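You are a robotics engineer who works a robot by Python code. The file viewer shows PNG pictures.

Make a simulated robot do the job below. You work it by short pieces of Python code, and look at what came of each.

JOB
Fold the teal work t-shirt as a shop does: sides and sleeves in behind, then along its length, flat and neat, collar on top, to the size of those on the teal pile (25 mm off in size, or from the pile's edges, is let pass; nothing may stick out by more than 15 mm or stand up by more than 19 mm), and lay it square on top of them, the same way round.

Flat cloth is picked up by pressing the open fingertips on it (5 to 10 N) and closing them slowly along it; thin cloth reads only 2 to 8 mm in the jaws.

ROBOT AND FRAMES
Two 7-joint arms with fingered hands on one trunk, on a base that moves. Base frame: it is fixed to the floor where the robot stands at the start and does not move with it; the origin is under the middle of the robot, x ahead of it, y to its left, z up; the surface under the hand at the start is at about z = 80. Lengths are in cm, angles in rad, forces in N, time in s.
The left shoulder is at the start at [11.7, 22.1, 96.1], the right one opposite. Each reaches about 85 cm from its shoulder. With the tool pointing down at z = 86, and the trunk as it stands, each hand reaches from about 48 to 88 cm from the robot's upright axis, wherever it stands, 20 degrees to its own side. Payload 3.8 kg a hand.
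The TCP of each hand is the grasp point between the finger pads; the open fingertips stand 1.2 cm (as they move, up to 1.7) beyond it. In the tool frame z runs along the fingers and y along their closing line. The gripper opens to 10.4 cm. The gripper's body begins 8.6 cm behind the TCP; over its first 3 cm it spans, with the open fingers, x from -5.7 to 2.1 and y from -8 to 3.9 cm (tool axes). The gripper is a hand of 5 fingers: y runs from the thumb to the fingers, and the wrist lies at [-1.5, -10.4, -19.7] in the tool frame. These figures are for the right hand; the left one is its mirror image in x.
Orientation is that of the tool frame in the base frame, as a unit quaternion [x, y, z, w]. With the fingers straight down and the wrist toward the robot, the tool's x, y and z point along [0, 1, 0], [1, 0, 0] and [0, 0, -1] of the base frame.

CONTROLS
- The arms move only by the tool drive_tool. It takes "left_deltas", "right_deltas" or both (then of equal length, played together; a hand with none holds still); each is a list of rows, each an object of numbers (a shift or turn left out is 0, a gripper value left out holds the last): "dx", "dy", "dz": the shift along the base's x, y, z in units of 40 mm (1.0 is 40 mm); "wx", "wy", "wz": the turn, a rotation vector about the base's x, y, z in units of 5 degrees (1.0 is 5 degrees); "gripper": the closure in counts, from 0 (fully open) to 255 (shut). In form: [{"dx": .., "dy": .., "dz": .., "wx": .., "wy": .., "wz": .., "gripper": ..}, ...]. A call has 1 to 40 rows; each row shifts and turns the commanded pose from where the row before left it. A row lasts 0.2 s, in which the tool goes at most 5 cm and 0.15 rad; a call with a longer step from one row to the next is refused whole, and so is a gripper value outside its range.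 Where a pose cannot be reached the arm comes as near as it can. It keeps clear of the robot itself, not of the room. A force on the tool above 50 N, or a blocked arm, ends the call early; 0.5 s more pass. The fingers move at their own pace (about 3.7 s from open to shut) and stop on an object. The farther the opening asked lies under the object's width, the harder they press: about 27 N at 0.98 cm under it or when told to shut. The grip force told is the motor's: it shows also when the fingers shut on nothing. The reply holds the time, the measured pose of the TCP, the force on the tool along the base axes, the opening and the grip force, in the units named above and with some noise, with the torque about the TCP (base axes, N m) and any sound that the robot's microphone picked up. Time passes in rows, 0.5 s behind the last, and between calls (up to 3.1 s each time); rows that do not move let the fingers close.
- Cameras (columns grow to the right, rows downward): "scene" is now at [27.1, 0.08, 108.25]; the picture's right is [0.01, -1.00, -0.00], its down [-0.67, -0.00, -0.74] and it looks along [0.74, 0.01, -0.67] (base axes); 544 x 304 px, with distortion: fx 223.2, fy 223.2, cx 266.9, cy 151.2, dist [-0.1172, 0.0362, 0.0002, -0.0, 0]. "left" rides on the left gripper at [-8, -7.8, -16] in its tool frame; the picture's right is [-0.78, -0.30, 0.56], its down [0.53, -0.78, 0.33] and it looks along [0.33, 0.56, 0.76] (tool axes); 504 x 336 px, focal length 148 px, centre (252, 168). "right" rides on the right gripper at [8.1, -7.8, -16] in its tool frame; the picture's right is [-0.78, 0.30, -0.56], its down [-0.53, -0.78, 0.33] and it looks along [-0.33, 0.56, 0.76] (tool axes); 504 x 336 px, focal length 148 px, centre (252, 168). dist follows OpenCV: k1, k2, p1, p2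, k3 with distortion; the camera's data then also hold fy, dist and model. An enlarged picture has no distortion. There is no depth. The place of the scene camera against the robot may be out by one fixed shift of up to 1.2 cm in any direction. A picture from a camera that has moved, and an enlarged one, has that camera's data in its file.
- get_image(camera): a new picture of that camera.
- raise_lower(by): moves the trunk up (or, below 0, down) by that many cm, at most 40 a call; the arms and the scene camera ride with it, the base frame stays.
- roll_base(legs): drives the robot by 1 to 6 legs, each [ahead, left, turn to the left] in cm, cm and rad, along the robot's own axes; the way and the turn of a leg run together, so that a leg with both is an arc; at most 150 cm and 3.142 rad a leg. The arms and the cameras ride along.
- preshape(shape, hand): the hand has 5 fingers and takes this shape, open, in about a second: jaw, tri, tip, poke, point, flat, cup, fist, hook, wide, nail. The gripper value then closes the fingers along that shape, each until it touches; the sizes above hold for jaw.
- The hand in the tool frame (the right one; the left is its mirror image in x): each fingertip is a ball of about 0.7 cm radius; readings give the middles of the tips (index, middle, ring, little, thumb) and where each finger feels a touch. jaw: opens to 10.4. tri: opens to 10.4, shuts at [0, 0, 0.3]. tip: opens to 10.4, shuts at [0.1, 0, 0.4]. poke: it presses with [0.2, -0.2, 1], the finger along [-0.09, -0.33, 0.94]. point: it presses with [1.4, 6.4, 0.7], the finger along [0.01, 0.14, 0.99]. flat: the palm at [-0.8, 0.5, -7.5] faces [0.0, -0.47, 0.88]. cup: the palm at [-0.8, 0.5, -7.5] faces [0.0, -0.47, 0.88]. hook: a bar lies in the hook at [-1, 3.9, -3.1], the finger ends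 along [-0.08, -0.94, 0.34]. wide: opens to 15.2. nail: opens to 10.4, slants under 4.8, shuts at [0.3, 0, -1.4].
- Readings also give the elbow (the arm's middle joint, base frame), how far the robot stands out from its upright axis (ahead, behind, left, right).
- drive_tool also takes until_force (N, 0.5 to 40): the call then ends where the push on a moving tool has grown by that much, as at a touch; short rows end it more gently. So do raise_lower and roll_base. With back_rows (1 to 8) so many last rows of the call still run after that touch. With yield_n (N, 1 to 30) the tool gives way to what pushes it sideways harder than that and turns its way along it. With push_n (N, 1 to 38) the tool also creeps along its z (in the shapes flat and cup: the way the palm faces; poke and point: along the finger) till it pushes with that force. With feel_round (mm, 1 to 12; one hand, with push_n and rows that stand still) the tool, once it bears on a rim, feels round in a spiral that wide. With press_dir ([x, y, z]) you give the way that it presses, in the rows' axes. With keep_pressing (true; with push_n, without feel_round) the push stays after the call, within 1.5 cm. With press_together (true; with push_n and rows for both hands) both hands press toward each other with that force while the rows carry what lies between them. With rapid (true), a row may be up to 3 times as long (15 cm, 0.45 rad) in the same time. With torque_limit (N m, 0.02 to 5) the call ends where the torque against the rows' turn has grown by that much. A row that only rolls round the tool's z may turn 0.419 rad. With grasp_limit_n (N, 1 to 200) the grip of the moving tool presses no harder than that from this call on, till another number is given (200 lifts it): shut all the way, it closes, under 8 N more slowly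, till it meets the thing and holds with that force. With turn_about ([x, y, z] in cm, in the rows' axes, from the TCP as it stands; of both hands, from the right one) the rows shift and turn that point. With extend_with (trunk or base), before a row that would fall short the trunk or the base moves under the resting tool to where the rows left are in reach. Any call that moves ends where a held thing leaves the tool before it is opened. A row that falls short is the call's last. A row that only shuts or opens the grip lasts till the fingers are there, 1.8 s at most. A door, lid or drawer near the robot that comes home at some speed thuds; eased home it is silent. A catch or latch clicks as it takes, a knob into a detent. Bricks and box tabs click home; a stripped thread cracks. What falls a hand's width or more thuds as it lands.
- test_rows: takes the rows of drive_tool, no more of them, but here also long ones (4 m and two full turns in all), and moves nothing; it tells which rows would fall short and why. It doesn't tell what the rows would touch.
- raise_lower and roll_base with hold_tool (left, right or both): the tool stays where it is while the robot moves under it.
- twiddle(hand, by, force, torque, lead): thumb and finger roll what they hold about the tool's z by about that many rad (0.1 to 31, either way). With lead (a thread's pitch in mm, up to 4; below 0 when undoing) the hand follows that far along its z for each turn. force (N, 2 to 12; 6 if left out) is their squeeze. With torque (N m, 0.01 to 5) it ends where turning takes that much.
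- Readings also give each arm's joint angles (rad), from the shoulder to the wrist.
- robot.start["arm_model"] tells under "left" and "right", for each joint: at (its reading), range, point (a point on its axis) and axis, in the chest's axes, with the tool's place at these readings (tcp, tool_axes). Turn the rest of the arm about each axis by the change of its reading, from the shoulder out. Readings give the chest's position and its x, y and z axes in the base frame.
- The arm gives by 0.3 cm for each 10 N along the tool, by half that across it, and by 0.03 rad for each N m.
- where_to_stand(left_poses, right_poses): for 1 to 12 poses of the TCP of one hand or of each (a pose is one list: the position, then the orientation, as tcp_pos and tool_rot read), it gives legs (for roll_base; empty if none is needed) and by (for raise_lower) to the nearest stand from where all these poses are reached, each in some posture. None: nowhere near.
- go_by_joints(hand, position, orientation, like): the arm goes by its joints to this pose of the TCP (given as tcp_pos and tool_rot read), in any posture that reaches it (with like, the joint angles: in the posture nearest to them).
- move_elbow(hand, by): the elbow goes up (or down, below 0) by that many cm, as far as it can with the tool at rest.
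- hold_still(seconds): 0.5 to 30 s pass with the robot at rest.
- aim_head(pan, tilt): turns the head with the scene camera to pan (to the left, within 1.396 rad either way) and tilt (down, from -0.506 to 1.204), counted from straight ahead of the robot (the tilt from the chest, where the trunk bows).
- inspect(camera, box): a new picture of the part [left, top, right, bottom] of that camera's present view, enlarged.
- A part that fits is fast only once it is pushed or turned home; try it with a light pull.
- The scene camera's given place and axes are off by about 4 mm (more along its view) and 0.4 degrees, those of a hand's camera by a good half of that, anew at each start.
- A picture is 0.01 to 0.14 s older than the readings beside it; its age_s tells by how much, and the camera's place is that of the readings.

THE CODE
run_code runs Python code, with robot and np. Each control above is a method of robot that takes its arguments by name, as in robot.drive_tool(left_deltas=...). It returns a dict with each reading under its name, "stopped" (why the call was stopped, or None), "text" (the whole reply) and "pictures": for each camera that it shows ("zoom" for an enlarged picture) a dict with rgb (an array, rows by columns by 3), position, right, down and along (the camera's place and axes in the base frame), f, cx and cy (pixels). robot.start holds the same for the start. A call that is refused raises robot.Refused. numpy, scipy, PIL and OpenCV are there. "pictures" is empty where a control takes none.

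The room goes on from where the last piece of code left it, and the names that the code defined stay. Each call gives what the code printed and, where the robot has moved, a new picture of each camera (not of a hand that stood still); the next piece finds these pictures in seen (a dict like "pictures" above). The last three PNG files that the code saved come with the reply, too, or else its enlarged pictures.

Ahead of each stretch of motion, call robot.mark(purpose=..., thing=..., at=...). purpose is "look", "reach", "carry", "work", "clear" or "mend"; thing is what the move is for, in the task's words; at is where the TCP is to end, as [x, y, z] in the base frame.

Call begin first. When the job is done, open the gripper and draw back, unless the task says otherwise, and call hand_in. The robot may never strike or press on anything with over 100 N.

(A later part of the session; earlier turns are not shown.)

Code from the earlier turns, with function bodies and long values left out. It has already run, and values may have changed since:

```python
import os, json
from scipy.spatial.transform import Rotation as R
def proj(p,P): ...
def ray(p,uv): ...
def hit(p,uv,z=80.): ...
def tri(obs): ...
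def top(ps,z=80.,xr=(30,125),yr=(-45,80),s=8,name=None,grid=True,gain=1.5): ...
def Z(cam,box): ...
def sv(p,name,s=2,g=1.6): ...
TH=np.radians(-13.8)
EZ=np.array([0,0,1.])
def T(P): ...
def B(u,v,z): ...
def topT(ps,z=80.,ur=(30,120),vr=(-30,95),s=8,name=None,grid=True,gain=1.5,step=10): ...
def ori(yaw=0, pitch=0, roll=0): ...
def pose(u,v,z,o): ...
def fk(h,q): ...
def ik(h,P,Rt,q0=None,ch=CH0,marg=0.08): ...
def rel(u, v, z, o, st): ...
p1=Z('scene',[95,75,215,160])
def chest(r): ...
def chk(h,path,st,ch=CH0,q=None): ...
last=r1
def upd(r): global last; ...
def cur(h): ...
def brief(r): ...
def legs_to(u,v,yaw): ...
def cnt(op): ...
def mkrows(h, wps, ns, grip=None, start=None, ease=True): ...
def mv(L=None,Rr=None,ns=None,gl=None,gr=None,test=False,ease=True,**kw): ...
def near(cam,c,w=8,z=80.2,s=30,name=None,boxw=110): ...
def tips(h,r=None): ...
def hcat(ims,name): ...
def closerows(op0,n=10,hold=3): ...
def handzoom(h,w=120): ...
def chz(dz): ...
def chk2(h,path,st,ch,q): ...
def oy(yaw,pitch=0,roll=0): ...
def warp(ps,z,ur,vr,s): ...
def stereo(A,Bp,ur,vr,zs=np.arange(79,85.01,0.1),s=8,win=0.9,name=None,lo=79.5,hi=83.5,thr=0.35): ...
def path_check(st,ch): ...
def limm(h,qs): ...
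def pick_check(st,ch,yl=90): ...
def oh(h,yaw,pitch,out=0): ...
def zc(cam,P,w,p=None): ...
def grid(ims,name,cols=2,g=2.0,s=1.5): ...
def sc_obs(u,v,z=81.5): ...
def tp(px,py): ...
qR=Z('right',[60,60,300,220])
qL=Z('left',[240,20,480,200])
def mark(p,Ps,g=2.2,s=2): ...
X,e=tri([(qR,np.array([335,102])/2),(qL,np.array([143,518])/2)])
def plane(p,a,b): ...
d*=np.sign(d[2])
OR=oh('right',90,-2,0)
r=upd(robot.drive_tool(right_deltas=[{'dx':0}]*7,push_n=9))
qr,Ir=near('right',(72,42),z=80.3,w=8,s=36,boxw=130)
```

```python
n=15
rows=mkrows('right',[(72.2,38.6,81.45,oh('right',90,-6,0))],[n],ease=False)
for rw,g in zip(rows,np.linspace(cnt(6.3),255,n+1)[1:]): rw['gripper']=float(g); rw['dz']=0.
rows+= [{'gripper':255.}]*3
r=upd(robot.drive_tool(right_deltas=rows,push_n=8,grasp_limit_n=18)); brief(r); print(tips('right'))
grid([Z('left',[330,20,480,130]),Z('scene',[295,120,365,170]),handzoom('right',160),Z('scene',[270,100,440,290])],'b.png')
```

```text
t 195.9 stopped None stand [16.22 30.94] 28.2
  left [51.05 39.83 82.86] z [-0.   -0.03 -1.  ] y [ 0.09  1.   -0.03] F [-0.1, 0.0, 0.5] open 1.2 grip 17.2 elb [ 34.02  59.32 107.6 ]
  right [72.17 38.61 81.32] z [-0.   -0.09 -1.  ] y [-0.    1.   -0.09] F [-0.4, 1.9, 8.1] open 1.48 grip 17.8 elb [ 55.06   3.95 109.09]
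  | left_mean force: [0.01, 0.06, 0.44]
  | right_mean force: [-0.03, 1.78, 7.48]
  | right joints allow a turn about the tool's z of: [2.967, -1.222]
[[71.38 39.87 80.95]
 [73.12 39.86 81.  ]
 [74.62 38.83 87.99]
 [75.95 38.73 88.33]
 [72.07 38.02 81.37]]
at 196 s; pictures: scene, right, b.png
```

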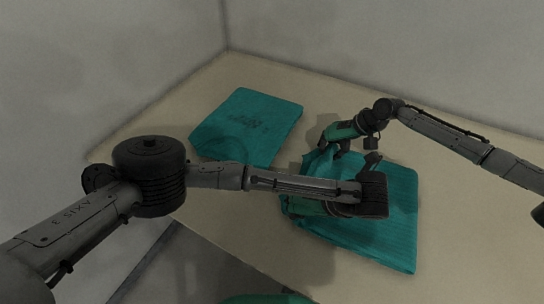

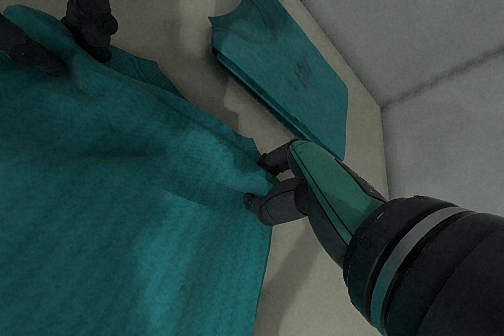

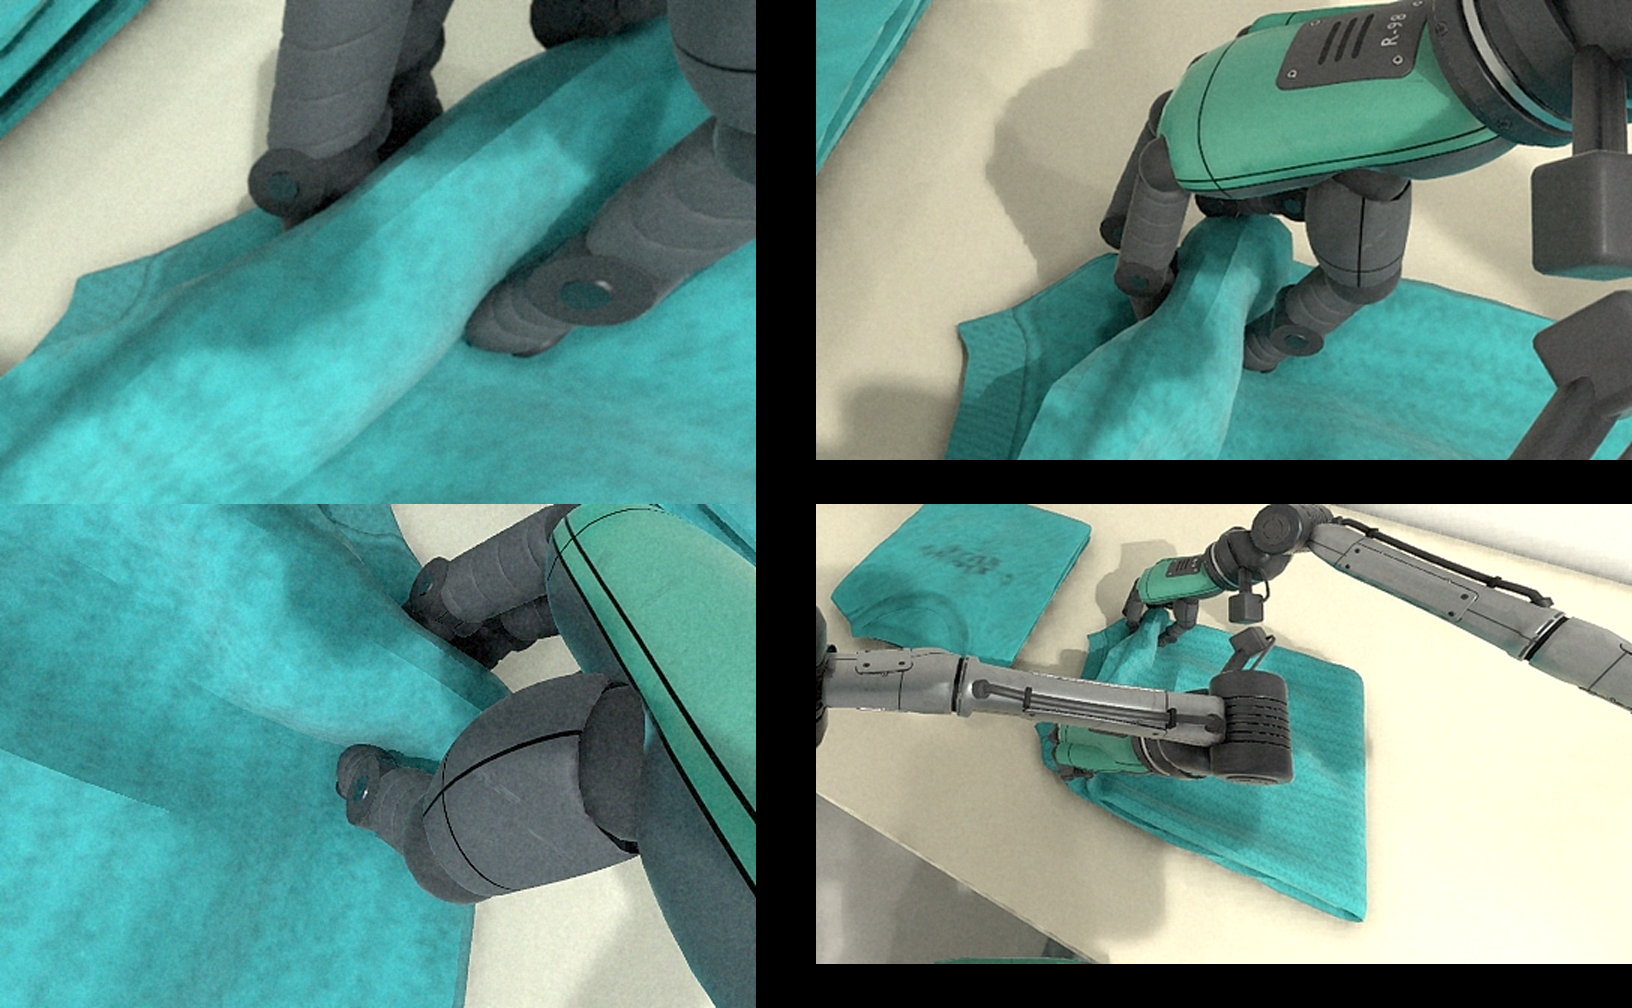

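```python
robot.mark(purpose='carry',thing='folded t-shirt',at=list(B(58,79,86)))
r=mv([(51.06,39.7,85,oh('left',85,-3)),(51.06,38.8,91.5,oh('left',85,-8))],[(72.2,38.5,84.2,oh('right',90,-6)),(72.3,37.4,91.3,oh('right',90,-8))],[5,7])
qS=Z('scene',[280,115,380,200]); qR=Z('right',[60,60,300,220]); qL=Z('left',[240,20,480,200])
grid([qL,qR,qS,Z('scene',[270,100,440,290])],'b.png')
```

```text
t 198.8 stopped None stand [16.22 30.94] 28.2
  left [51.13 38.76 91.45] z [-0.01 -0.14 -0.99] y [ 0.08  0.99 -0.14] F [0.3, -0.3, -0.4] open 1.17 grip 17.4 elb [ 35.76  61.5  113.9 ]
  right [72.36 37.21 90.83] z [ 0.   -0.14 -0.99] y [ 0.    0.99 -0.14] F [-0.4, -0.3, -0.7] open 1.38 grip 17.9 elb [ 55.82   2.1  112.81]
  | left joints allow a turn about the tool's z of: [2.269, -0.349]
  | right joints allow a turn about the tool's z of: [3.491, -2.269]
at 199 s; pictures: scene, right, left, b.png
```

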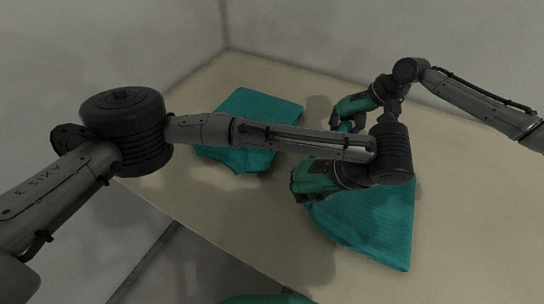

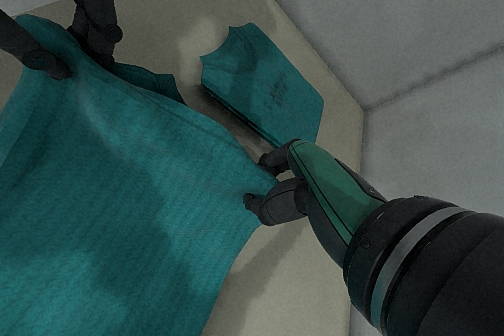

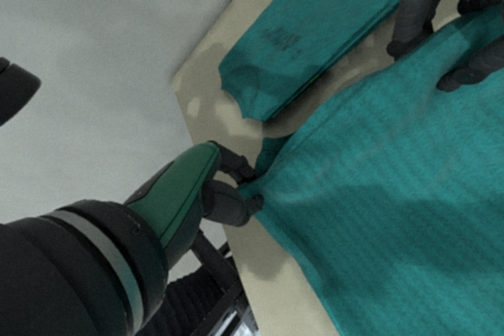

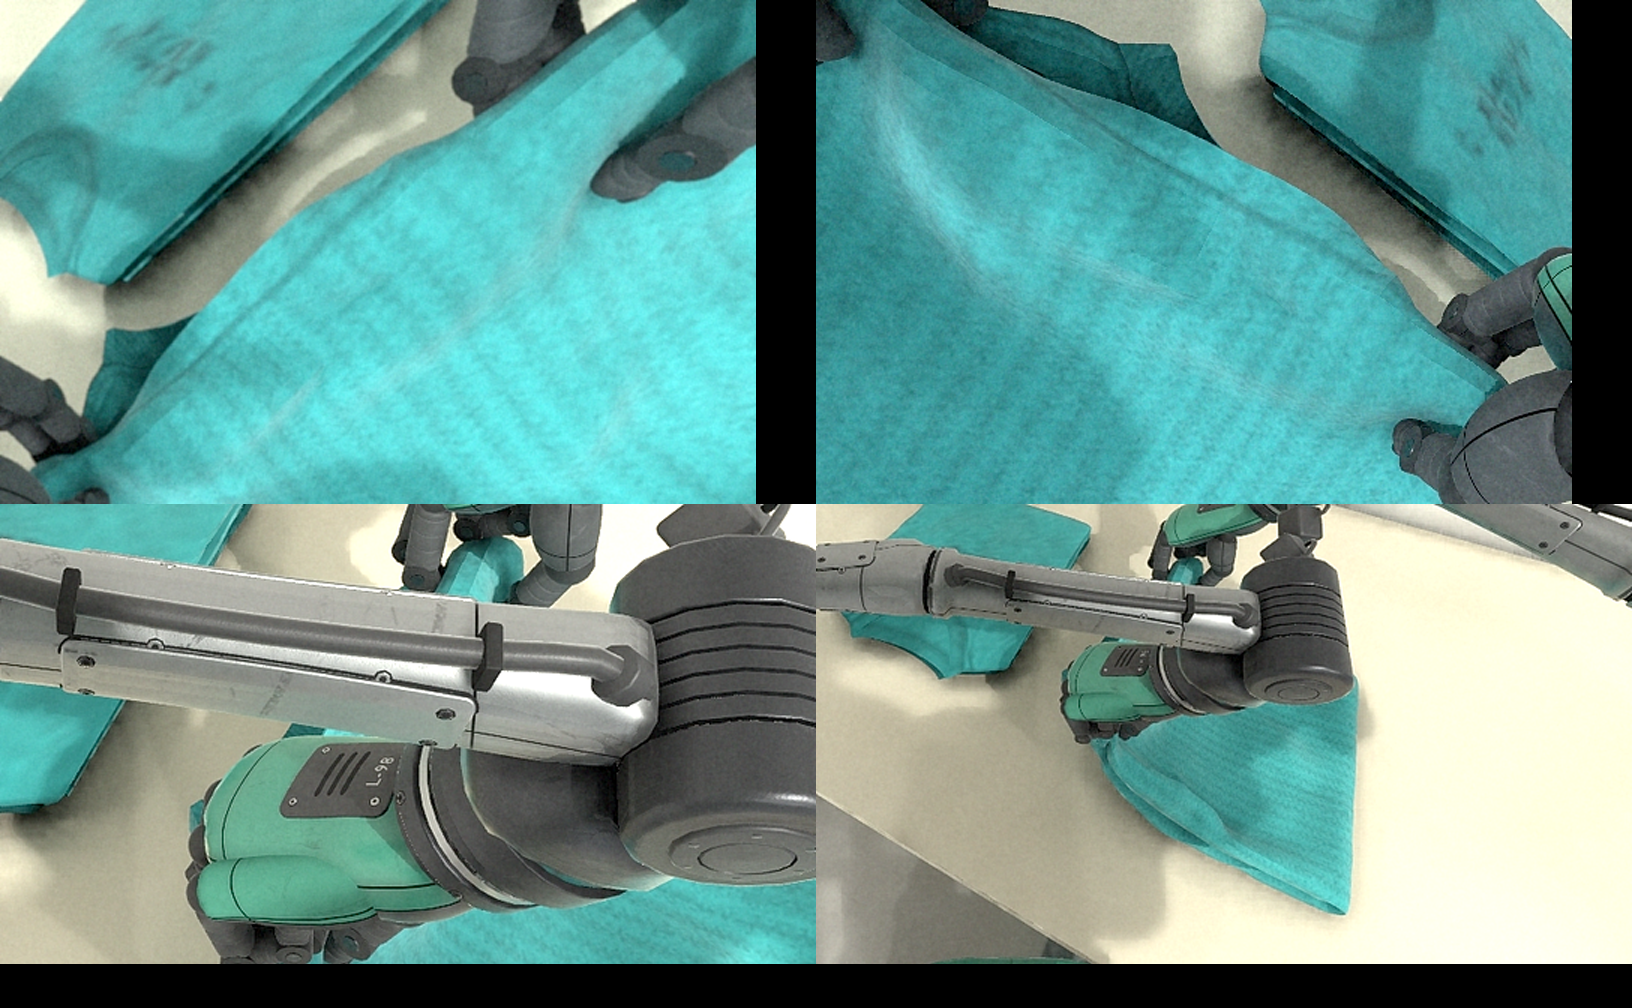

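```python
X,e=tri([(qR,np.array([1170-816,45])/1.5),(qL,np.array([106,330])/1.5)]); print('near tip',T(X),e)
r=mv([(51.1,38.5,100.5,oh('left',85,-14))],[(72.6,37.6,99.3,oh('right',90,-14))],[9])
qS=Z('scene',[270,100,440,290]); qR=Z('right',[0,0,320,300]); qL=Z('left',[200,0,504,300])
sv(qS,'a.png',g=1.8); grid([qL,qR],'b.png')
```

```text
near tip [55.65 47.51 87.62] [array([-0.5,  0.4]), array([-0.2, -0.4])]
t 201.3 stopped None stand [16.22 30.94] 28.2
  left [ 51.14  38.52 100.49] z [-0.02 -0.23 -0.97] y [ 0.08  0.97 -0.23] F [0.4, -0.1, -0.5] open 1.17 grip 16.8 elb [ 35.87  63.19 124.61]
  right [72.54 37.61 99.29] z [-0.01 -0.24 -0.97] y [-0.    0.97 -0.24] F [-0.7, -0.2, -0.9] open 1.38 grip 17.8 elb [ 57.3    4.38 115.99]
  | left joints allow a turn about the tool's z of: [5.411, -0.349]
  | right joints allow a turn about the tool's z of: [3.142, -1.396]
at 202 s; pictures: scene, right, left, a.png, b.png
```

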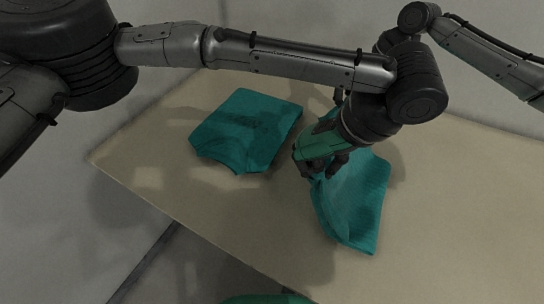

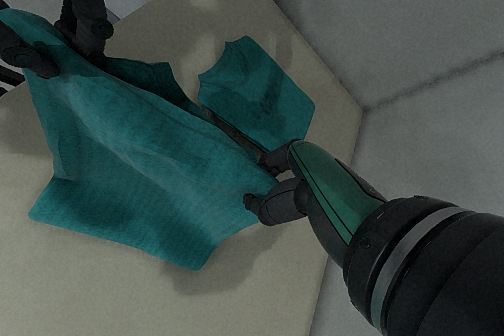

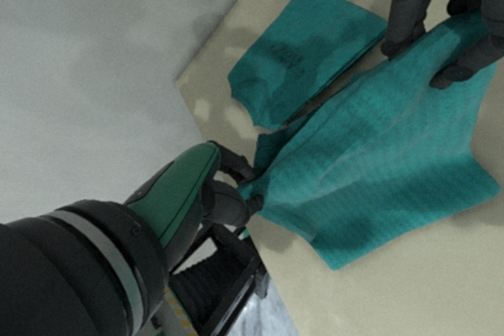

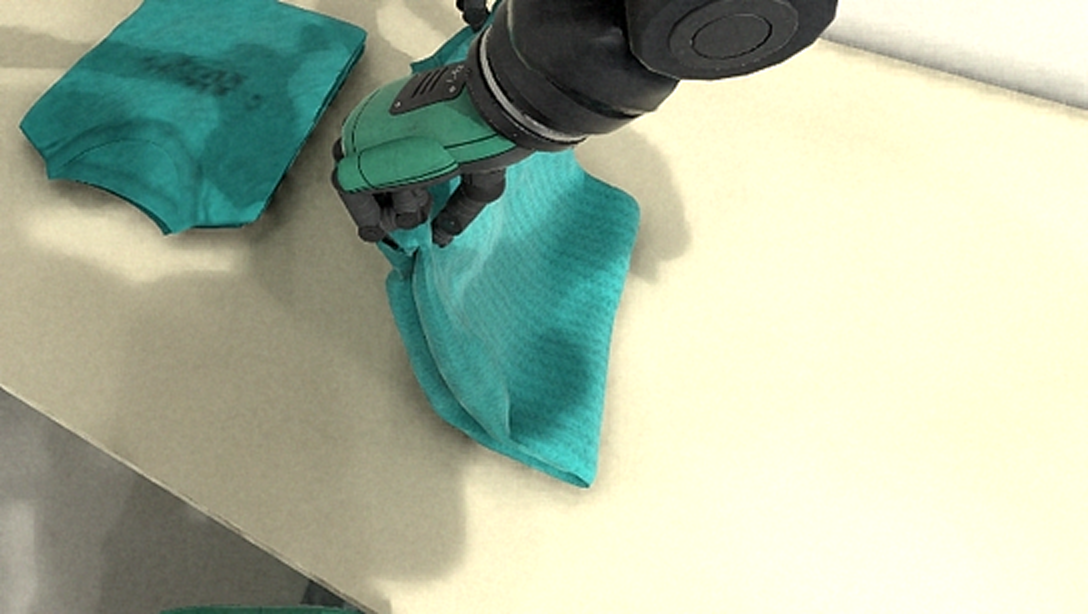

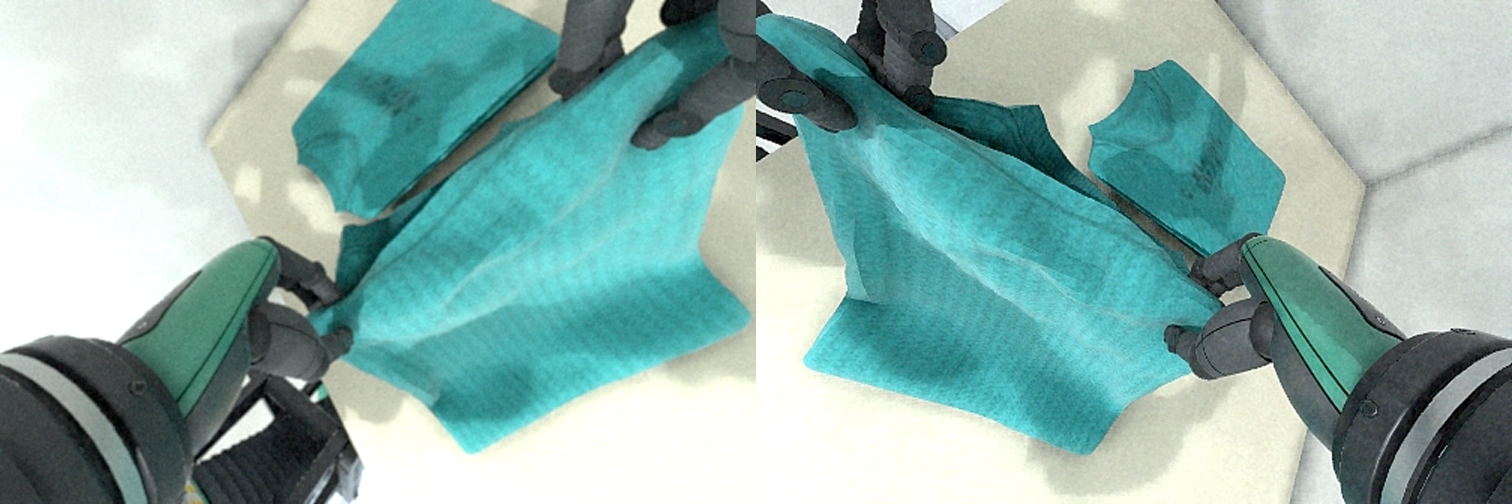

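```python
def pair(cu,cv,z,psi,pitch,dz=1.7,du=0.,hs=10.65):
    d=hs*np.array([-np.sin(np.radians(psi)),np.cos(np.radians(psi))]); n=np.array([np.cos(np.radians(psi)),np.sin(np.radians(psi))])
    l=np.array([cu,cv])+d; r_=np.array([cu,cv])-d+du*n
    return (l[0],l[1],z,oh('left',psi-5,pitch)),(r_[0],r_[1],z-dz,oh('right',psi,pitch))
def mvp(ws,ns,**kw):
    P=[pair(*w) for w in ws]; return mv([p[0] for p in P],[p[1] for p in P],ns,**kw)
CHn=chest(last)
W=[(62,38,116,85,-5),(63,40,116,72,0),(70,54,116,45,5),(80,64,116,15,10),(85.5,68.2,116,0,12),(84,68.2,110,0,18),(76,68.2,102,0,30),(66,68.2,92,0,42),(60.5,68.2,86,0,52),(52,68.2,86,0,45)]
for st in [(17,44,14),(17,44,20),(18,46,14),(17,42,10)]:
    P=[pair(*w) for w in W[1:]]
    a,qa_=chk2('left',[p[0] for p in P],st,CHn,last['left_joint angles']); b,qb_=chk2('right',[p[1] for p in P],st,CHn,last['right_joint angles'])
    Rb=R.from_rotvec((TH+np.radians(st[2]))*EZ)
    print(st,a,b,[float(T(Rb.apply(CHn[1]@fk('left',q)[2][3]+CHn[0])+B(st[0],st[1],0))[1]) for q in qa_])
mvp([(62,38,109,89,-10),(62.3,38.5,116,84,-5)],[8,9],test=True)
```

```text
(17, 44, 14) [0.0, 0.0, 0.0, 0.0, 0.0, 0.0, 0.0, 0.0, 0.0] [0.0, 0.0, 0.0, 0.0, 0.0, 0.0, 0.0, 0.0, 0.0] [65.64, 81.57, 86.35, 82.02, 86.74, 92.9, 88.95, 80.62, 81.53]
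(17, 44, 20) [0.0, 0.0, 0.0, 0.0, 0.0, 0.0, 0.0, 0.0, 0.0] [0.0, 0.0, 0.0, 0.0, 0.0, 0.0, 0.0, 0.0, 0.0] [65.14, 80.54, 84.74, 76.78, 84.35, 91.4, 87.9, 81.38, 82.37]
(18, 46, 14) [0.0, 0.0, 0.0, 0.0, 0.0, 0.0, 0.0, 0.0, 0.0] [0.0, 0.0, 0.0, 0.0, 0.0, 0.0, 0.0, 0.0, 0.0] [65.82, 82.36, 88.12, 85.06, 89.11, 95.03, 96.23, 95.66, 96.76]
(17, 42, 10) [0.0, 0.0, 0.0, 0.0, 0.0, 0.0, 0.0, 0.0, 0.0] [0.0, 0.0, 0.0, 0.0, 0.0, 0.0, 0.0, 0.0, 0.0] [65.9, 81.75, 86.0, 82.17, 86.27, 91.82, 93.02, 92.55, 93.23]
every row is in reach
left fingertips at the last pose, as now bent (base frame): [[60.8, 26.9, 115.6], [59.3, 27.5, 115.7], [57.4, 27.4, 122.6], [56.3, 27.8, 123.1], [59.4, 25.5, 116.0]]
right fingertips at the last pose, as now bent (base frame): [[79.4, 20.4, 113.9], [81.0, 19.7, 114.0], [82.1, 18.2, 121.0], [83.1, 17.7, 121.4], [79.3, 18.3, 114.3]]
at 202 s; pictures: scene
```

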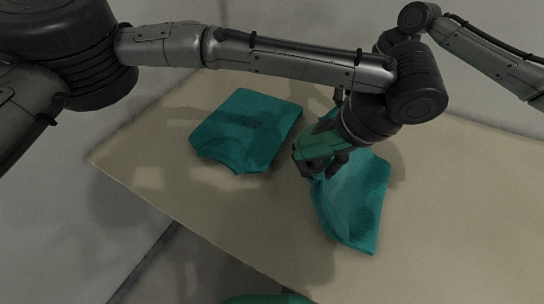

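```python
P_sc=[Z('scene',[180,80,315,180])]
r=mvp([(62,38,109,89,-10),(62.3,38.5,116,84,-5)],[9,10])
r=upd(robot.roll_base(legs=legs_to(17,44,14))); brief(r)
mvp(W[2:5],[12,10,7],test=True)
sv(Z('scene',[150,20,480,260]),'a.png',g=1.8)
```

```text
t 202.5 stopped stopped in row 2 (right hand): the arm was blocked; the commanded pose is now the measured one stand [16.22 30.94] 28.2
  left [ 51.16  38.47 100.44] z [-0.02 -0.23 -0.97] y [ 0.08  0.97 -0.23] F [0.2, 0.0, -0.4] open 1.17 grip 16.7 elb [ 35.81  63.06 124.9 ]
  right [72.59 37.57 99.33] z [-0.01 -0.24 -0.97] y [-0.    0.97 -0.24] F [-0.7, -0.2, -0.6] open 1.38 grip 18.5 elb [ 57.3    4.38 115.99]
  | left joints allow a turn about the tool's z of: [5.411, -0.349]
  | right joints allow a turn about the tool's z of: [3.142, -1.396]
  | the trunk leant on something, up to 50 N
  | stops so far: 1
  | stopped in row 2 (right hand): the arm was blocked; the commanded pose is now the measured one
t 204.8 stopped None stand [17.34 44.33] 13.9
  left [ 52.79  43.34 100.5 ] z [-0.08 -0.22 -0.97] y [ 0.32  0.92 -0.23] F [0.1, -0.2, -0.4] open 1.17 grip 17.1 elb [ 43.84  70.9  124.91]
  right [73.32 37.22 99.36] z [-0.07 -0.23 -0.97] y [ 0.23  0.94 -0.24] F [-0.5, 0.0, -0.8] open 1.38 grip 18.1 elb [ 50.45   8.79 116.1 ]
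  | stops so far: 1
every row is in reach
left fingertips at the last pose, as now bent (base frame): [[102.7, 55.1, 116.0], [103.2, 56.7, 116.1], [101.0, 59.1, 122.3], [101.1, 60.4, 122.7], [101.1, 56.2, 115.8]]
right fingertips at the last pose, as now bent (base frame): [[98.3, 36.0, 114.3], [97.7, 34.3, 114.4], [94.5, 33.5, 120.7], [93.9, 32.4, 121.1], [96.1, 35.7, 114.1]]
at 205 s; pictures: scene, right, left, a.png
```

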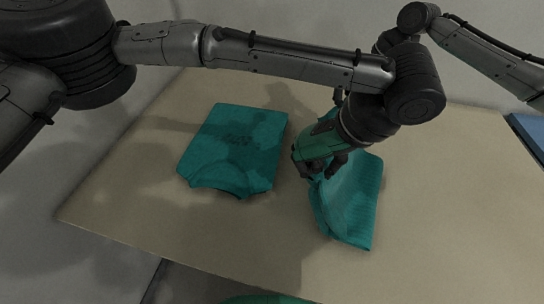

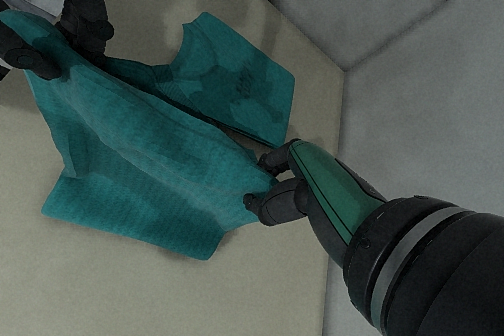

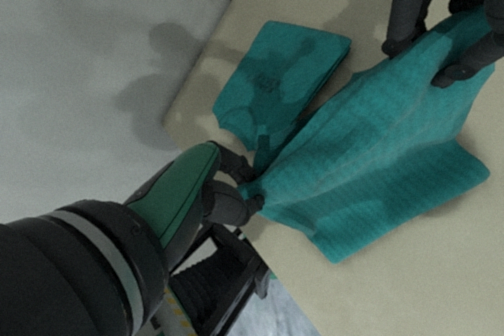

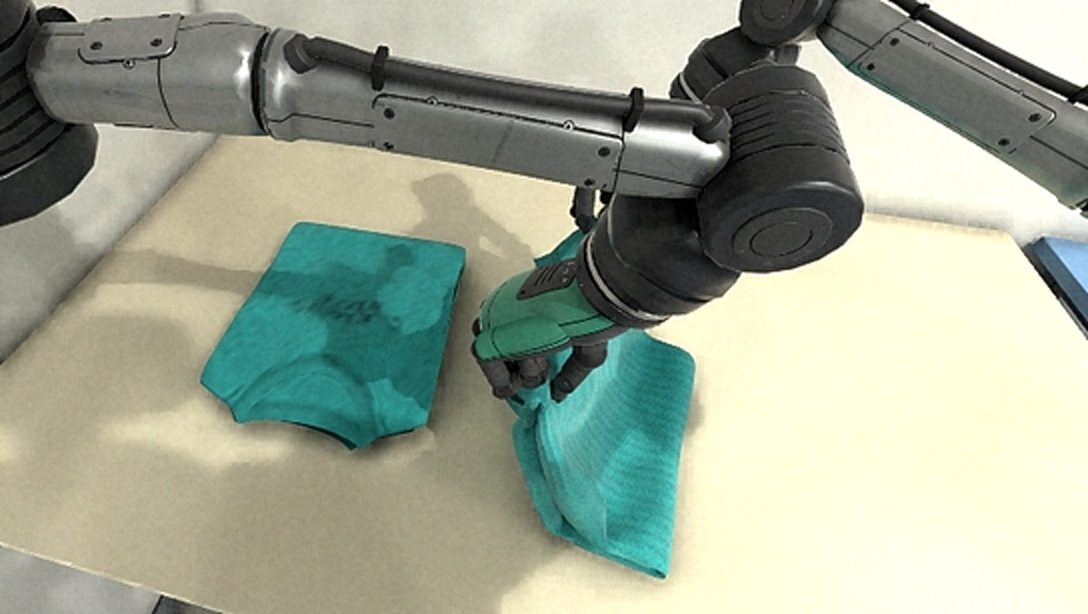

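```python
print(last['text'])
print(r['text'] if r is not last else '')
q1=Z('left',[130,200,330,336]); q2=Z('right',[0,0,120,110]); q3=Z('scene',[170,240,380,304])
sv(q1,'a.png',g=2.5); grid([q2,q3],'b.png')
# earlier view of the trunk from the left camera
print(T(np.array(last['chest position'])),CHn)
```

```text
clock: 204.8
left_tcp_pos: [61.6, 29.5, 100.5]
left_tool_rot: [0.28, 0.953, -0.113, -0.034]
left_wrist_force: [0.1, -0.2, -0.4]
left_wrist_torque: [0.01, -0.01, -0.01]
left_opening: 1.17
left_finger_force: 17.1
left_shape: tri
left_fingertips: [[-0.76, 1.19, 0.28], [0.95, 1.11, 0.17], [2.42, -0.41, -6.56], [3.69, -0.62, -7.0], [-0.15, -0.73, 0.12]]
left_joint angles: [1.784, 0.005, -1.644, 1.745, 1.525, -1.85, 2.709]
left_elbow: [59.49, 58.4, 124.91]
right_tcp_pos: [80.08, 18.66, 99.36]
right_tool_rot: [0.238, 0.964, -0.117, -0.033]
right_wrist_force: [-0.5, 0.0, -0.8]
right_wrist_torque: [0.02, -0.06, 0.01]
right_opening: 1.38
right_finger_force: 18.1
right_shape: tri
right_fingertips: [[0.79, 1.29, 0.25], [-1.01, 1.15, 0.16], [-2.44, -0.42, -6.66], [-3.77, -0.56, -6.99], [0.0, -0.78, 0.07]]
right_joint angles: [1.346, 0.867, -1.159, 1.55, 1.552, -1.384, -0.456]
right_elbow: [51.09, -3.5, 116.1]
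trunk travel left (down, up): [-28.6, 17.0]
robot x, y, heading: [27.41, 38.91, 0.002]
stands out: [60.0, 36.0, 32.0, 50.0]
chest position: [26.61, 38.92, 121.47]
chest axes: [[0.997, 0.0033, -0.0777], [-0.0033, 1.0, 0.0006], [0.0777, -0.0003, 0.997]]
head pan, tilt: [0.002, 0.798]
stops so far: 1

[ 16.56  44.14 121.47] (array([ -0.48855385,  -0.17411243, 121.36      ]), array([[ 9.96874344e-01,  2.23765907e-03,  7.87995644e-02],
       [-2.26747246e-03,  9.99979036e-01, -2.80452440e-04],
       [-7.88000000e-02,  1.00000000e-04,  9.96900000e-01]]))
at 205 s; pictures: a.png, b.png
```

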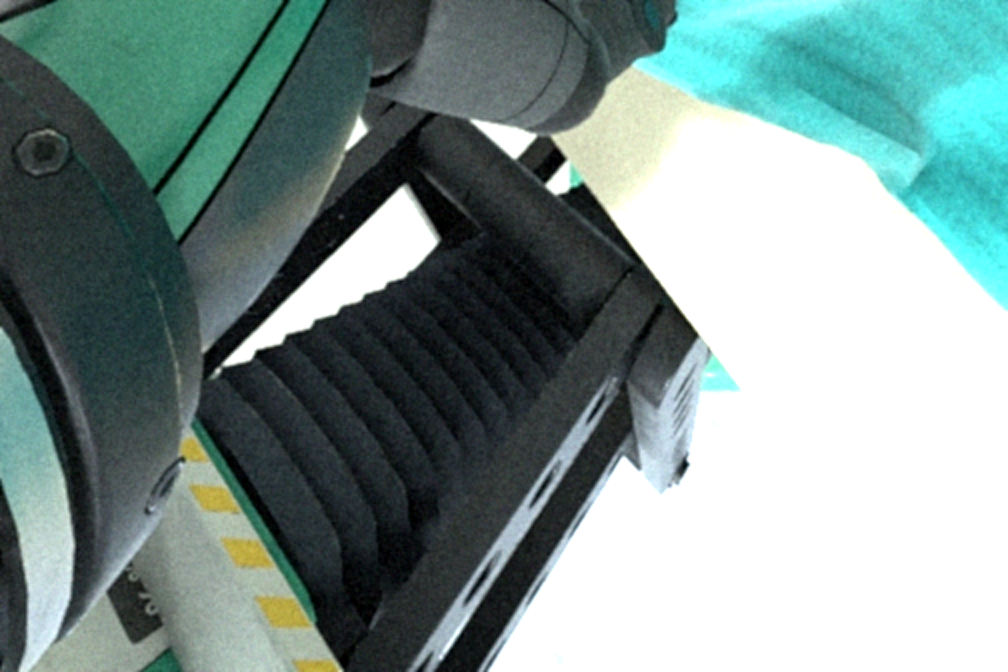

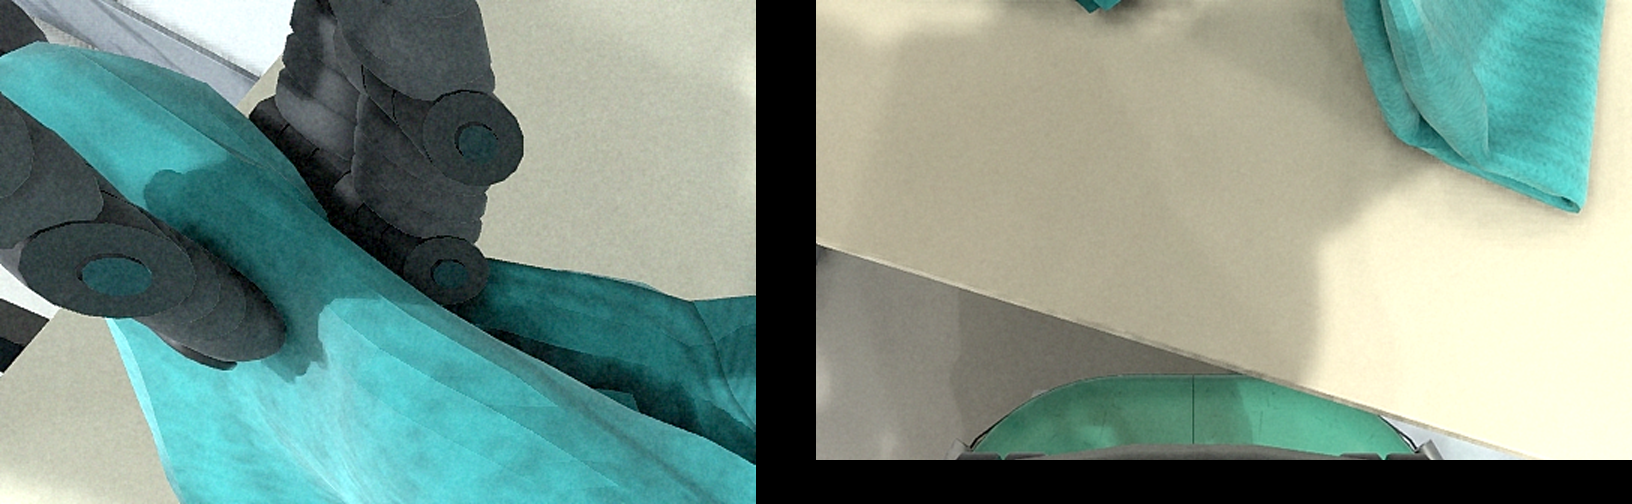

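```python
x0,y0,hd=last['robot x, y, heading']; Rb=R.from_rotvec(hd*EZ)
def onplane(p,uv,y):
    o,d=ray(p,np.array(uv)/2); o=Rb.inv().apply(o-[x0,y0,0]); d=Rb.inv().apply(d); return o+d*(y-o[1])/d[1]
for yy in (-11,-13):
    pts=[onplane(q1,uv,yy) for uv in [(640,272),(665,292),(600,335),(500,455),(420,565),(345,665),(630,375),(490,668),(705,345)]]
    print(yy,[(round(p[0],1),round(p[2],1)) for p in pts])
    for st in [(16.22,28.2),(17.34,13.9)]:
        a=np.radians(st[1]); print('   u',st,[round(st[0]+p[0]*np.cos(a)-p[1]*np.sin(a),1) for p in pts])
print([np.round(onplane(q1,uv,11),1) for uv in [(440,108),(400,140),(300,250),(205,360)]])
print('edge',T(hit(q3,(0,245/1.5),80)),T(hit(q3,(815/1.5,450/1.5),80)))
print(sorted(os.listdir('pics'))[-12:]); print(open('now.json').read()[:600])
```

```text
-11 [(np.float64(21.9), np.float64(90.5)), (np.float64(18.1), np.float64(84.2)), (np.float64(19.7), np.float64(91.7)), (np.float64(17.7), np.float64(96.5)), (np.float64(15.5), np.float64(98.9)), (np.float64(13.9), np.float64(100.9)), (np.float64(12.6), np.float64(82.6)), (np.float64(-7.5), np.float64(80.4)), (np.float64(2.2), np.float64(60.2))]
   u (16.22, 28.2) [np.float64(40.8), np.float64(37.4), np.float64(38.8), np.float64(37.0), np.float64(35.1), np.float64(33.7), np.float64(32.5), np.float64(14.8), np.float64(23.4)]
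   u (17.34, 13.9) [np.float64(41.3), np.float64(37.6), np.float64(39.1), np.float64(37.2), np.float64(35.0), np.float64(33.5), np.float64(32.2), np.float64(12.7), np.float64(22.2)]
-13 [(np.float64(27.4), np.float64(99.4)), (np.float64(24.8), np.float64(95.1)), (np.float64(25.9), np.float64(100.2)), (np.float64(24.6), np.float64(103.4)), (np.float64(23.1), np.float64(105.0)), (np.float64(22.0), np.float64(106.4)), (np.float64(21.1), np.float64(94.0)), (np.float64(7.5), np.float64(92.5)), (np.float64(14.1), np.float64(78.9))]
   u (16.22, 28.2) [np.float64(46.5), np.float64(44.3), np.float64(45.2), np.float64(44.0), np.float64(42.7), np.float64(41.8), np.float64(41.0), np.float64(29.0), np.float64(34.8)]
   u (17.34, 13.9) [np.float64(47.1), np.float64(44.6), np.float64(45.6), np.float64(44.3), np.float64(42.8), np.float64(41.8), np.float64(40.9), np.float64(27.7), np.float64(34.2)]
[array([11.1, 11. , 74.1]), array([ 9.1, 11. , 77.1]), array([ 2.1, 11. , 82.2]), array([-4.2, 11. , 86.2])]
edge [35.43 72.24 80.  ] [37.   25.55 80.  ]
['377_left.json', '377_left.png', '377_right.json', '377_right.png', '377_scene.json', '377_scene.png', '378_zoom.json', '378_zoom.png', '379_zoom.json', '379_zoom.png', '380_zoom.json', '380_zoom.png']
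{"scene": "pics/377_scene", "right": "pics/377_right", "left": "pics/377_left"}
at 205 s; pictures: none, as the robot has not moved
```

```python
sc=robot.get_image(camera='scene')['pictures']['scene']
zs_=[Z('scene',b) for b in ([160,90,310,215],[30,190,250,304],[230,220,450,304])]
topT([sc]+zs_,z=79.8,ur=(25,122),vr=(-30,115),s=7,name='a.png')
hcat([topT(P_sc,z=82.4,ur=(48,94),vr=(48,88),s=14,step=5),topT([zs_[0]],z=82.4,ur=(48,94),vr=(48,88),s=14,step=5),topT([p1],z=82.4,ur=(48,94),vr=(48,88),s=14,step=5)],'b.png')
```

```text
at 205 s; pictures: a.png, b.png
```

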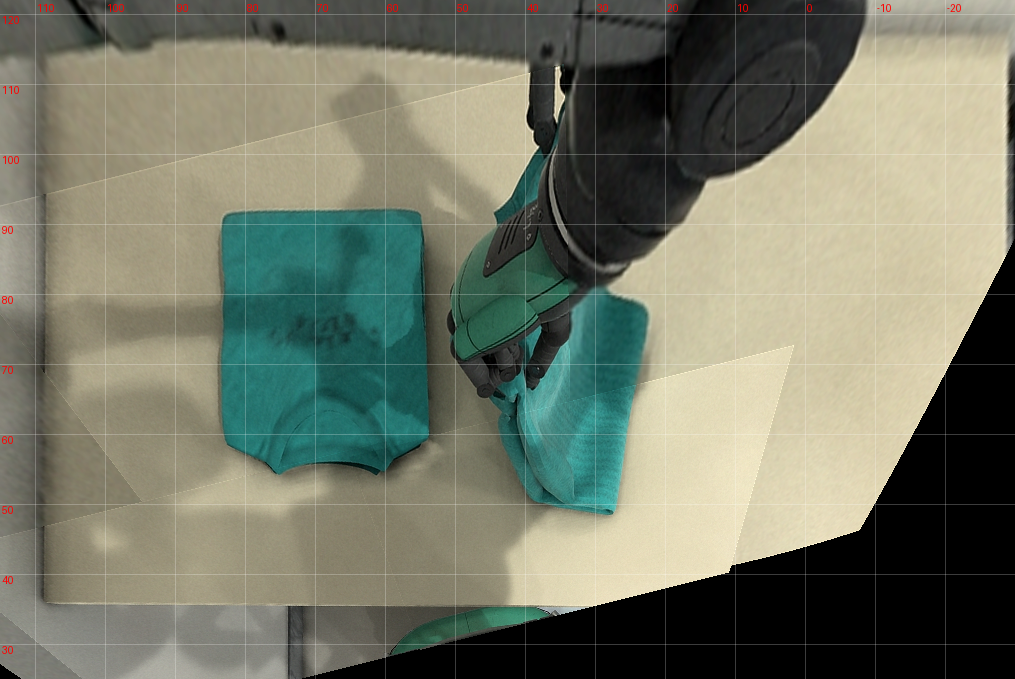

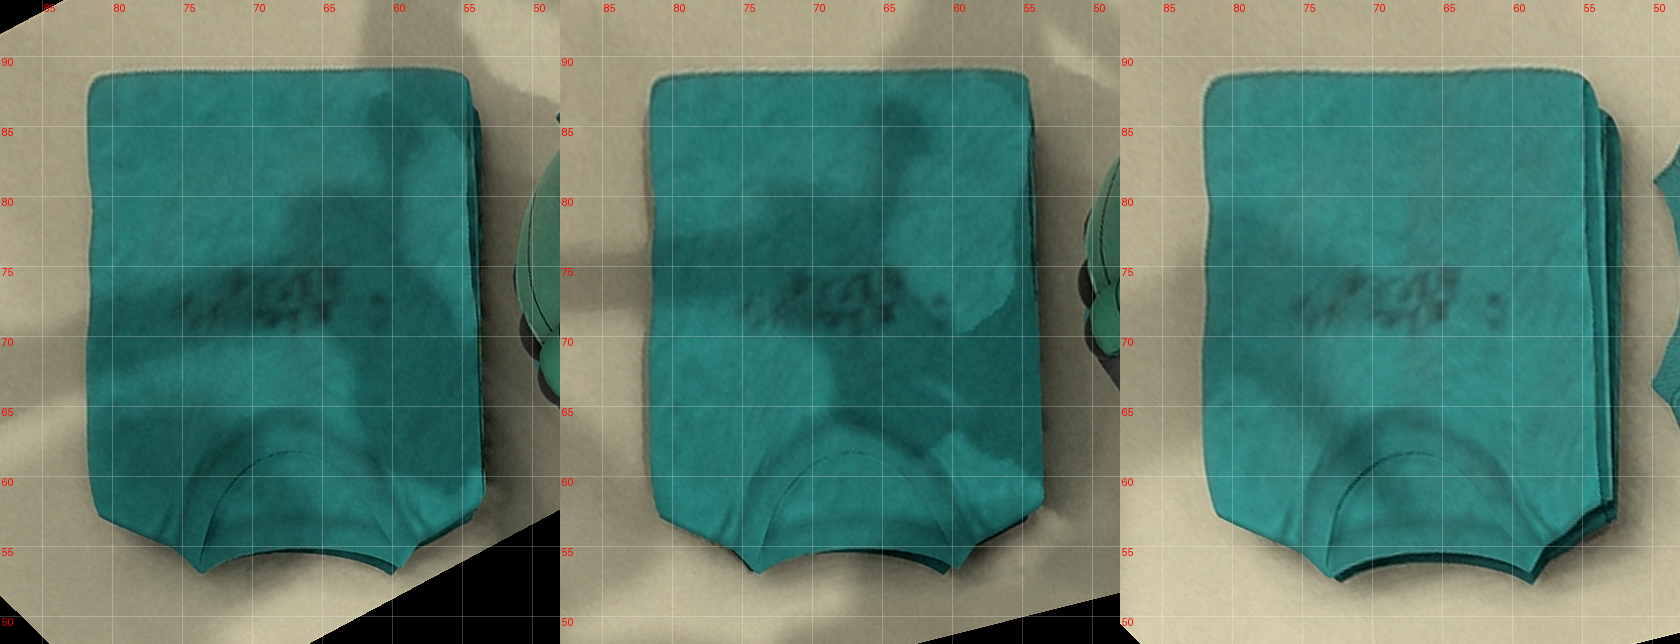

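```python
W=[(62,42,116,72,0),(70,54,116,45,8),(79,64,116,15,18),(85,68.2,116,0,25),(84,68.2,110,0,28),(76,68.2,102,0,36),(66,68.2,92,0,45),(60.5,68.2,86,0,52),(52,68.2,86,0,45)]
st=(13.3,46,14); P=[pair(*w) for w in W]
a,qa_=chk2('left',[p[0] for p in P],st,CHn,last['left_joint angles']); b,qb_=chk2('right',[p[1] for p in P],st,CHn,last['right_joint angles'])
Rb=R.from_rotvec((TH+np.radians(st[2]))*EZ)
print(st,a,b,[float(T(Rb.apply(CHn[1]@fk('left',q)[2][3]+CHn[0])+B(st[0],st[1],0))[1]) for q in qa_])
robot.mark(purpose='mend',thing='folded t-shirt (give the trunk room at the table edge)',at=list(B(49,45,100.5)))
r=upd(robot.roll_base(legs=legs_to(*st))); brief(r)
mvp([(60,42,108,72,-8),(62,43,116,68,-2)],[9,10],test=True)
```

```text
(13.3, 46, 14) [0.0, 0.0, 0.0, 0.0, 0.0, 0.0, 0.0, 0.0, 0.0] [0.0, 0.0, 0.0, 0.0, 0.0, 0.0, 0.0, 0.0, 0.0] [67.04, 80.31, 87.02, 85.05, 87.43, 93.01, 89.2, 81.58, 83.55]
t 206.7 stopped None stand [13.28 46.33] 14.1
  left [ 48.87  45.26 100.49] z [-0.08 -0.22 -0.97] y [ 0.31  0.92 -0.23] F [0.2, -0.2, -0.5] open 1.17 grip 17.1 elb [ 39.89  72.81 124.9 ]
  right [69.45 39.23 99.36] z [-0.07 -0.23 -0.97] y [ 0.23  0.94 -0.24] F [-0.5, 0.1, -0.6] open 1.38 grip 18.0 elb [ 46.62  10.63 116.09]
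  | stops so far: 1
every row is in reach
left fingertips at the last pose, as now bent (base frame): [[63.2, 33.6, 115.7], [61.8, 34.6, 115.8], [59.8, 34.7, 122.5], [58.7, 35.3, 123.0], [61.5, 32.5, 115.9]]
right fingertips at the last pose, as now bent (base frame): [[79.1, 22.3, 114.0], [80.6, 21.2, 114.1], [81.0, 19.2, 121.0], [81.8, 18.3, 121.4], [78.6, 20.2, 114.3]]
at 207 s; pictures: scene, right, left
```

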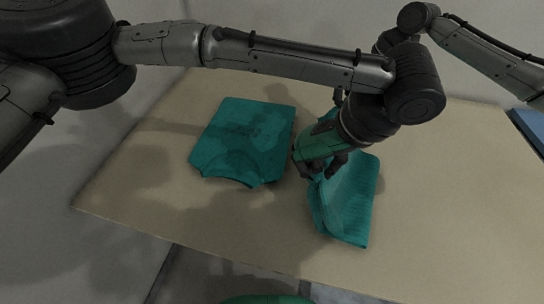

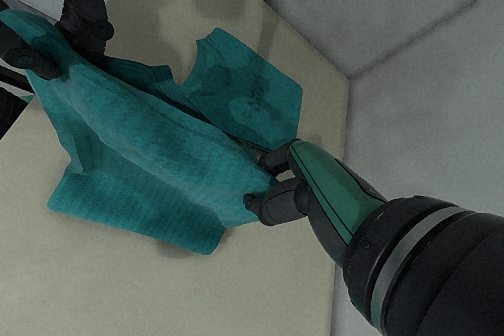

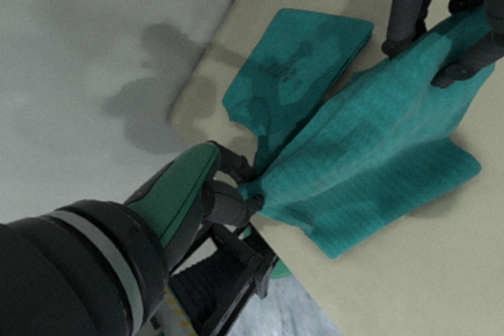

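```python
robot.mark(purpose='carry',thing='folded t-shirt',at=list(B(60,78.8,86)))
r=mvp([(59.6,42.5,104,73,-12)],[7])
if r['stopped'] is None and 'leant' not in r['text']:
    print(chest(r)[0])
    r=mvp([(60.5,43,110,71,-7),(62,44,116,67,-2)],[7,9]); print(chest(r)[0])
sv(Z('scene',[150,20,480,260]),'a.png',g=1.8)
```

```text
t 209.9 stopped None stand [13.31 46.32] 14.1
  left [ 49.32  45.56 103.95] z [-0.08 -0.2  -0.98] y [ 0.37  0.91 -0.21] F [0.2, 0.0, -0.5] open 1.17 grip 17.4 elb [ 38.77  72.34 130.3 ]
  right [ 69.66  39.38 102.34] z [-0.06 -0.2  -0.98] y [ 0.28  0.94 -0.2 ] F [-0.4, -0.2, -0.8] open 1.38 grip 17.6 elb [ 46.6   10.21 116.81]
  | left joints allow a turn about the tool's z of: [5.236, -1.047]
  | right joints allow a turn about the tool's z of: [3.142, -1.396]
  | stops so far: 1
[ -0.69082757  -0.1358575  121.45      ]
t 213.6 stopped None stand [13.31 46.32] 14.1
  left [ 52.13  48.26 116.01] z [-0.01 -0.03 -1.  ] y [ 0.46  0.89 -0.03] F [0.1, -0.3, -0.7] open 1.17 grip 17.3 elb [ 33.92  70.63 139.51]
  right [ 71.83  39.91 114.33] z [-0.01 -0.03 -1.  ] y [ 0.39  0.92 -0.04] F [-0.6, -0.4, -0.9] open 1.38 grip 18.3 elb [ 47.22  10.68 120.1 ]
  | left joints allow a turn about the tool's z of: [4.363, -1.222]
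  | right joints allow a turn about the tool's z of: [2.793, -1.047]
  | stops so far: 1
[ -0.7007674   -0.12579769 121.51      ]
at 214 s; pictures: scene, right, left, a.png
```

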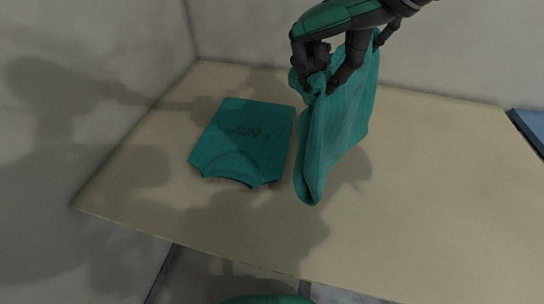

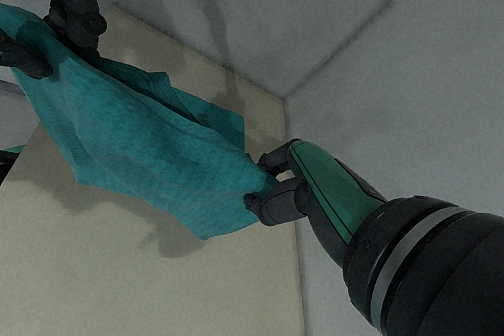

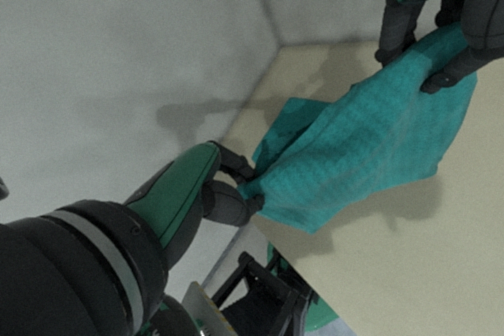

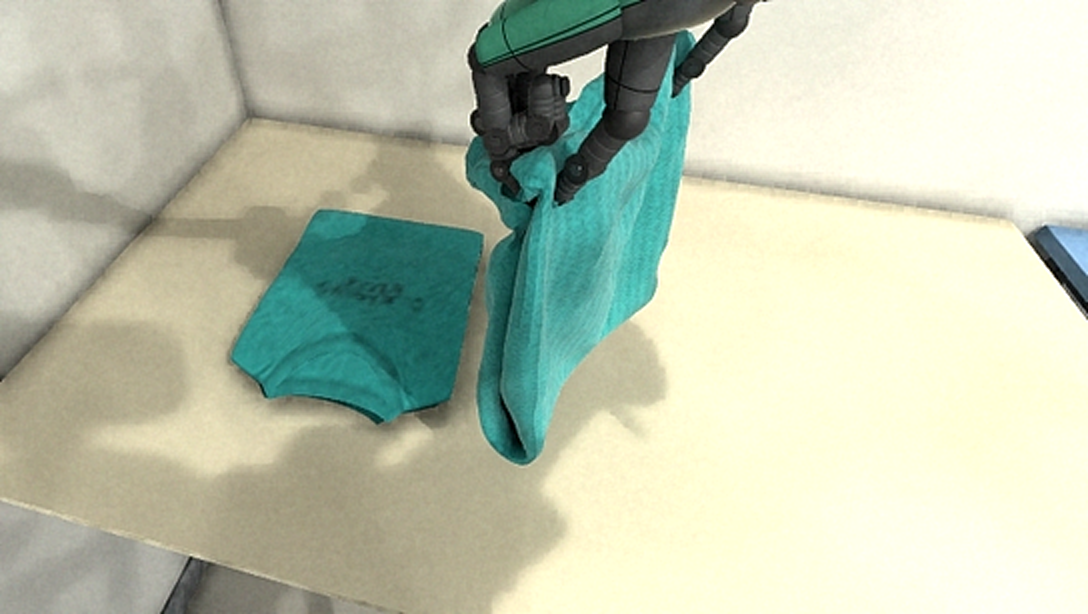

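```python
W=[(70,54.5,116,42,6),(79,64,116,14,16),(84.5,68.0,115.5,0,22)]
P=[pair(*w) for w in W]
tr=robot.test_rows(left_deltas=mkrows('left',[p[0] for p in P],[11,11,10]),right_deltas=mkrows('right',[p[1] for p in P],[11,11,10])); print(tr['text'])
if 'every row is in reach' in tr['text']:
    r=mvp(W,[11,11,10])
    qS=Z('scene',[150,0,350,200]); sv(qS,'a.png',g=1.8)
    qL=Z('left',[200,0,504,300]); qR=Z('right',[0,0,320,300]); grid([qL,qR],'b.png')
```

```text
every row is in reach
left fingertips at the last pose, as now bent (base frame): [[101.9, 55.0, 115.8], [102.2, 56.7, 115.8], [99.0, 59.4, 121.4], [99.1, 60.7, 121.8], [100.3, 56.2, 115.2]]
right fingertips at the last pose, as now bent (base frame): [[97.2, 35.9, 114.0], [96.6, 34.2, 114.1], [92.4, 33.7, 119.8], [91.8, 32.6, 120.1], [95.1, 35.6, 113.5]]
t 221.0 stopped None stand [13.31 46.32] 14.1
  left [ 84.57  78.65 115.55] z [ 0.38 -0.03 -0.93] y [ 0.92 -0.08  0.38] F [-0.3, -0.3, -0.8] open 0.75 grip 16.9 elb [ 34.93  84.59 126.81]
  right [ 84.47  57.35 113.75] z [ 0.37 -0.   -0.93] y [0.93 0.   0.37] F [-1.1, 0.2, -0.7] open 0.75 grip 18.1 elb [ 51.09  27.99 121.09]
  | left joints allow a turn about the tool's z of: [0.349, -1.222]
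  | right joints allow a turn about the tool's z of: [0.873, -1.571]
  | stops so far: 1
at 224 s; pictures: scene, right, left, a.png, b.png
```

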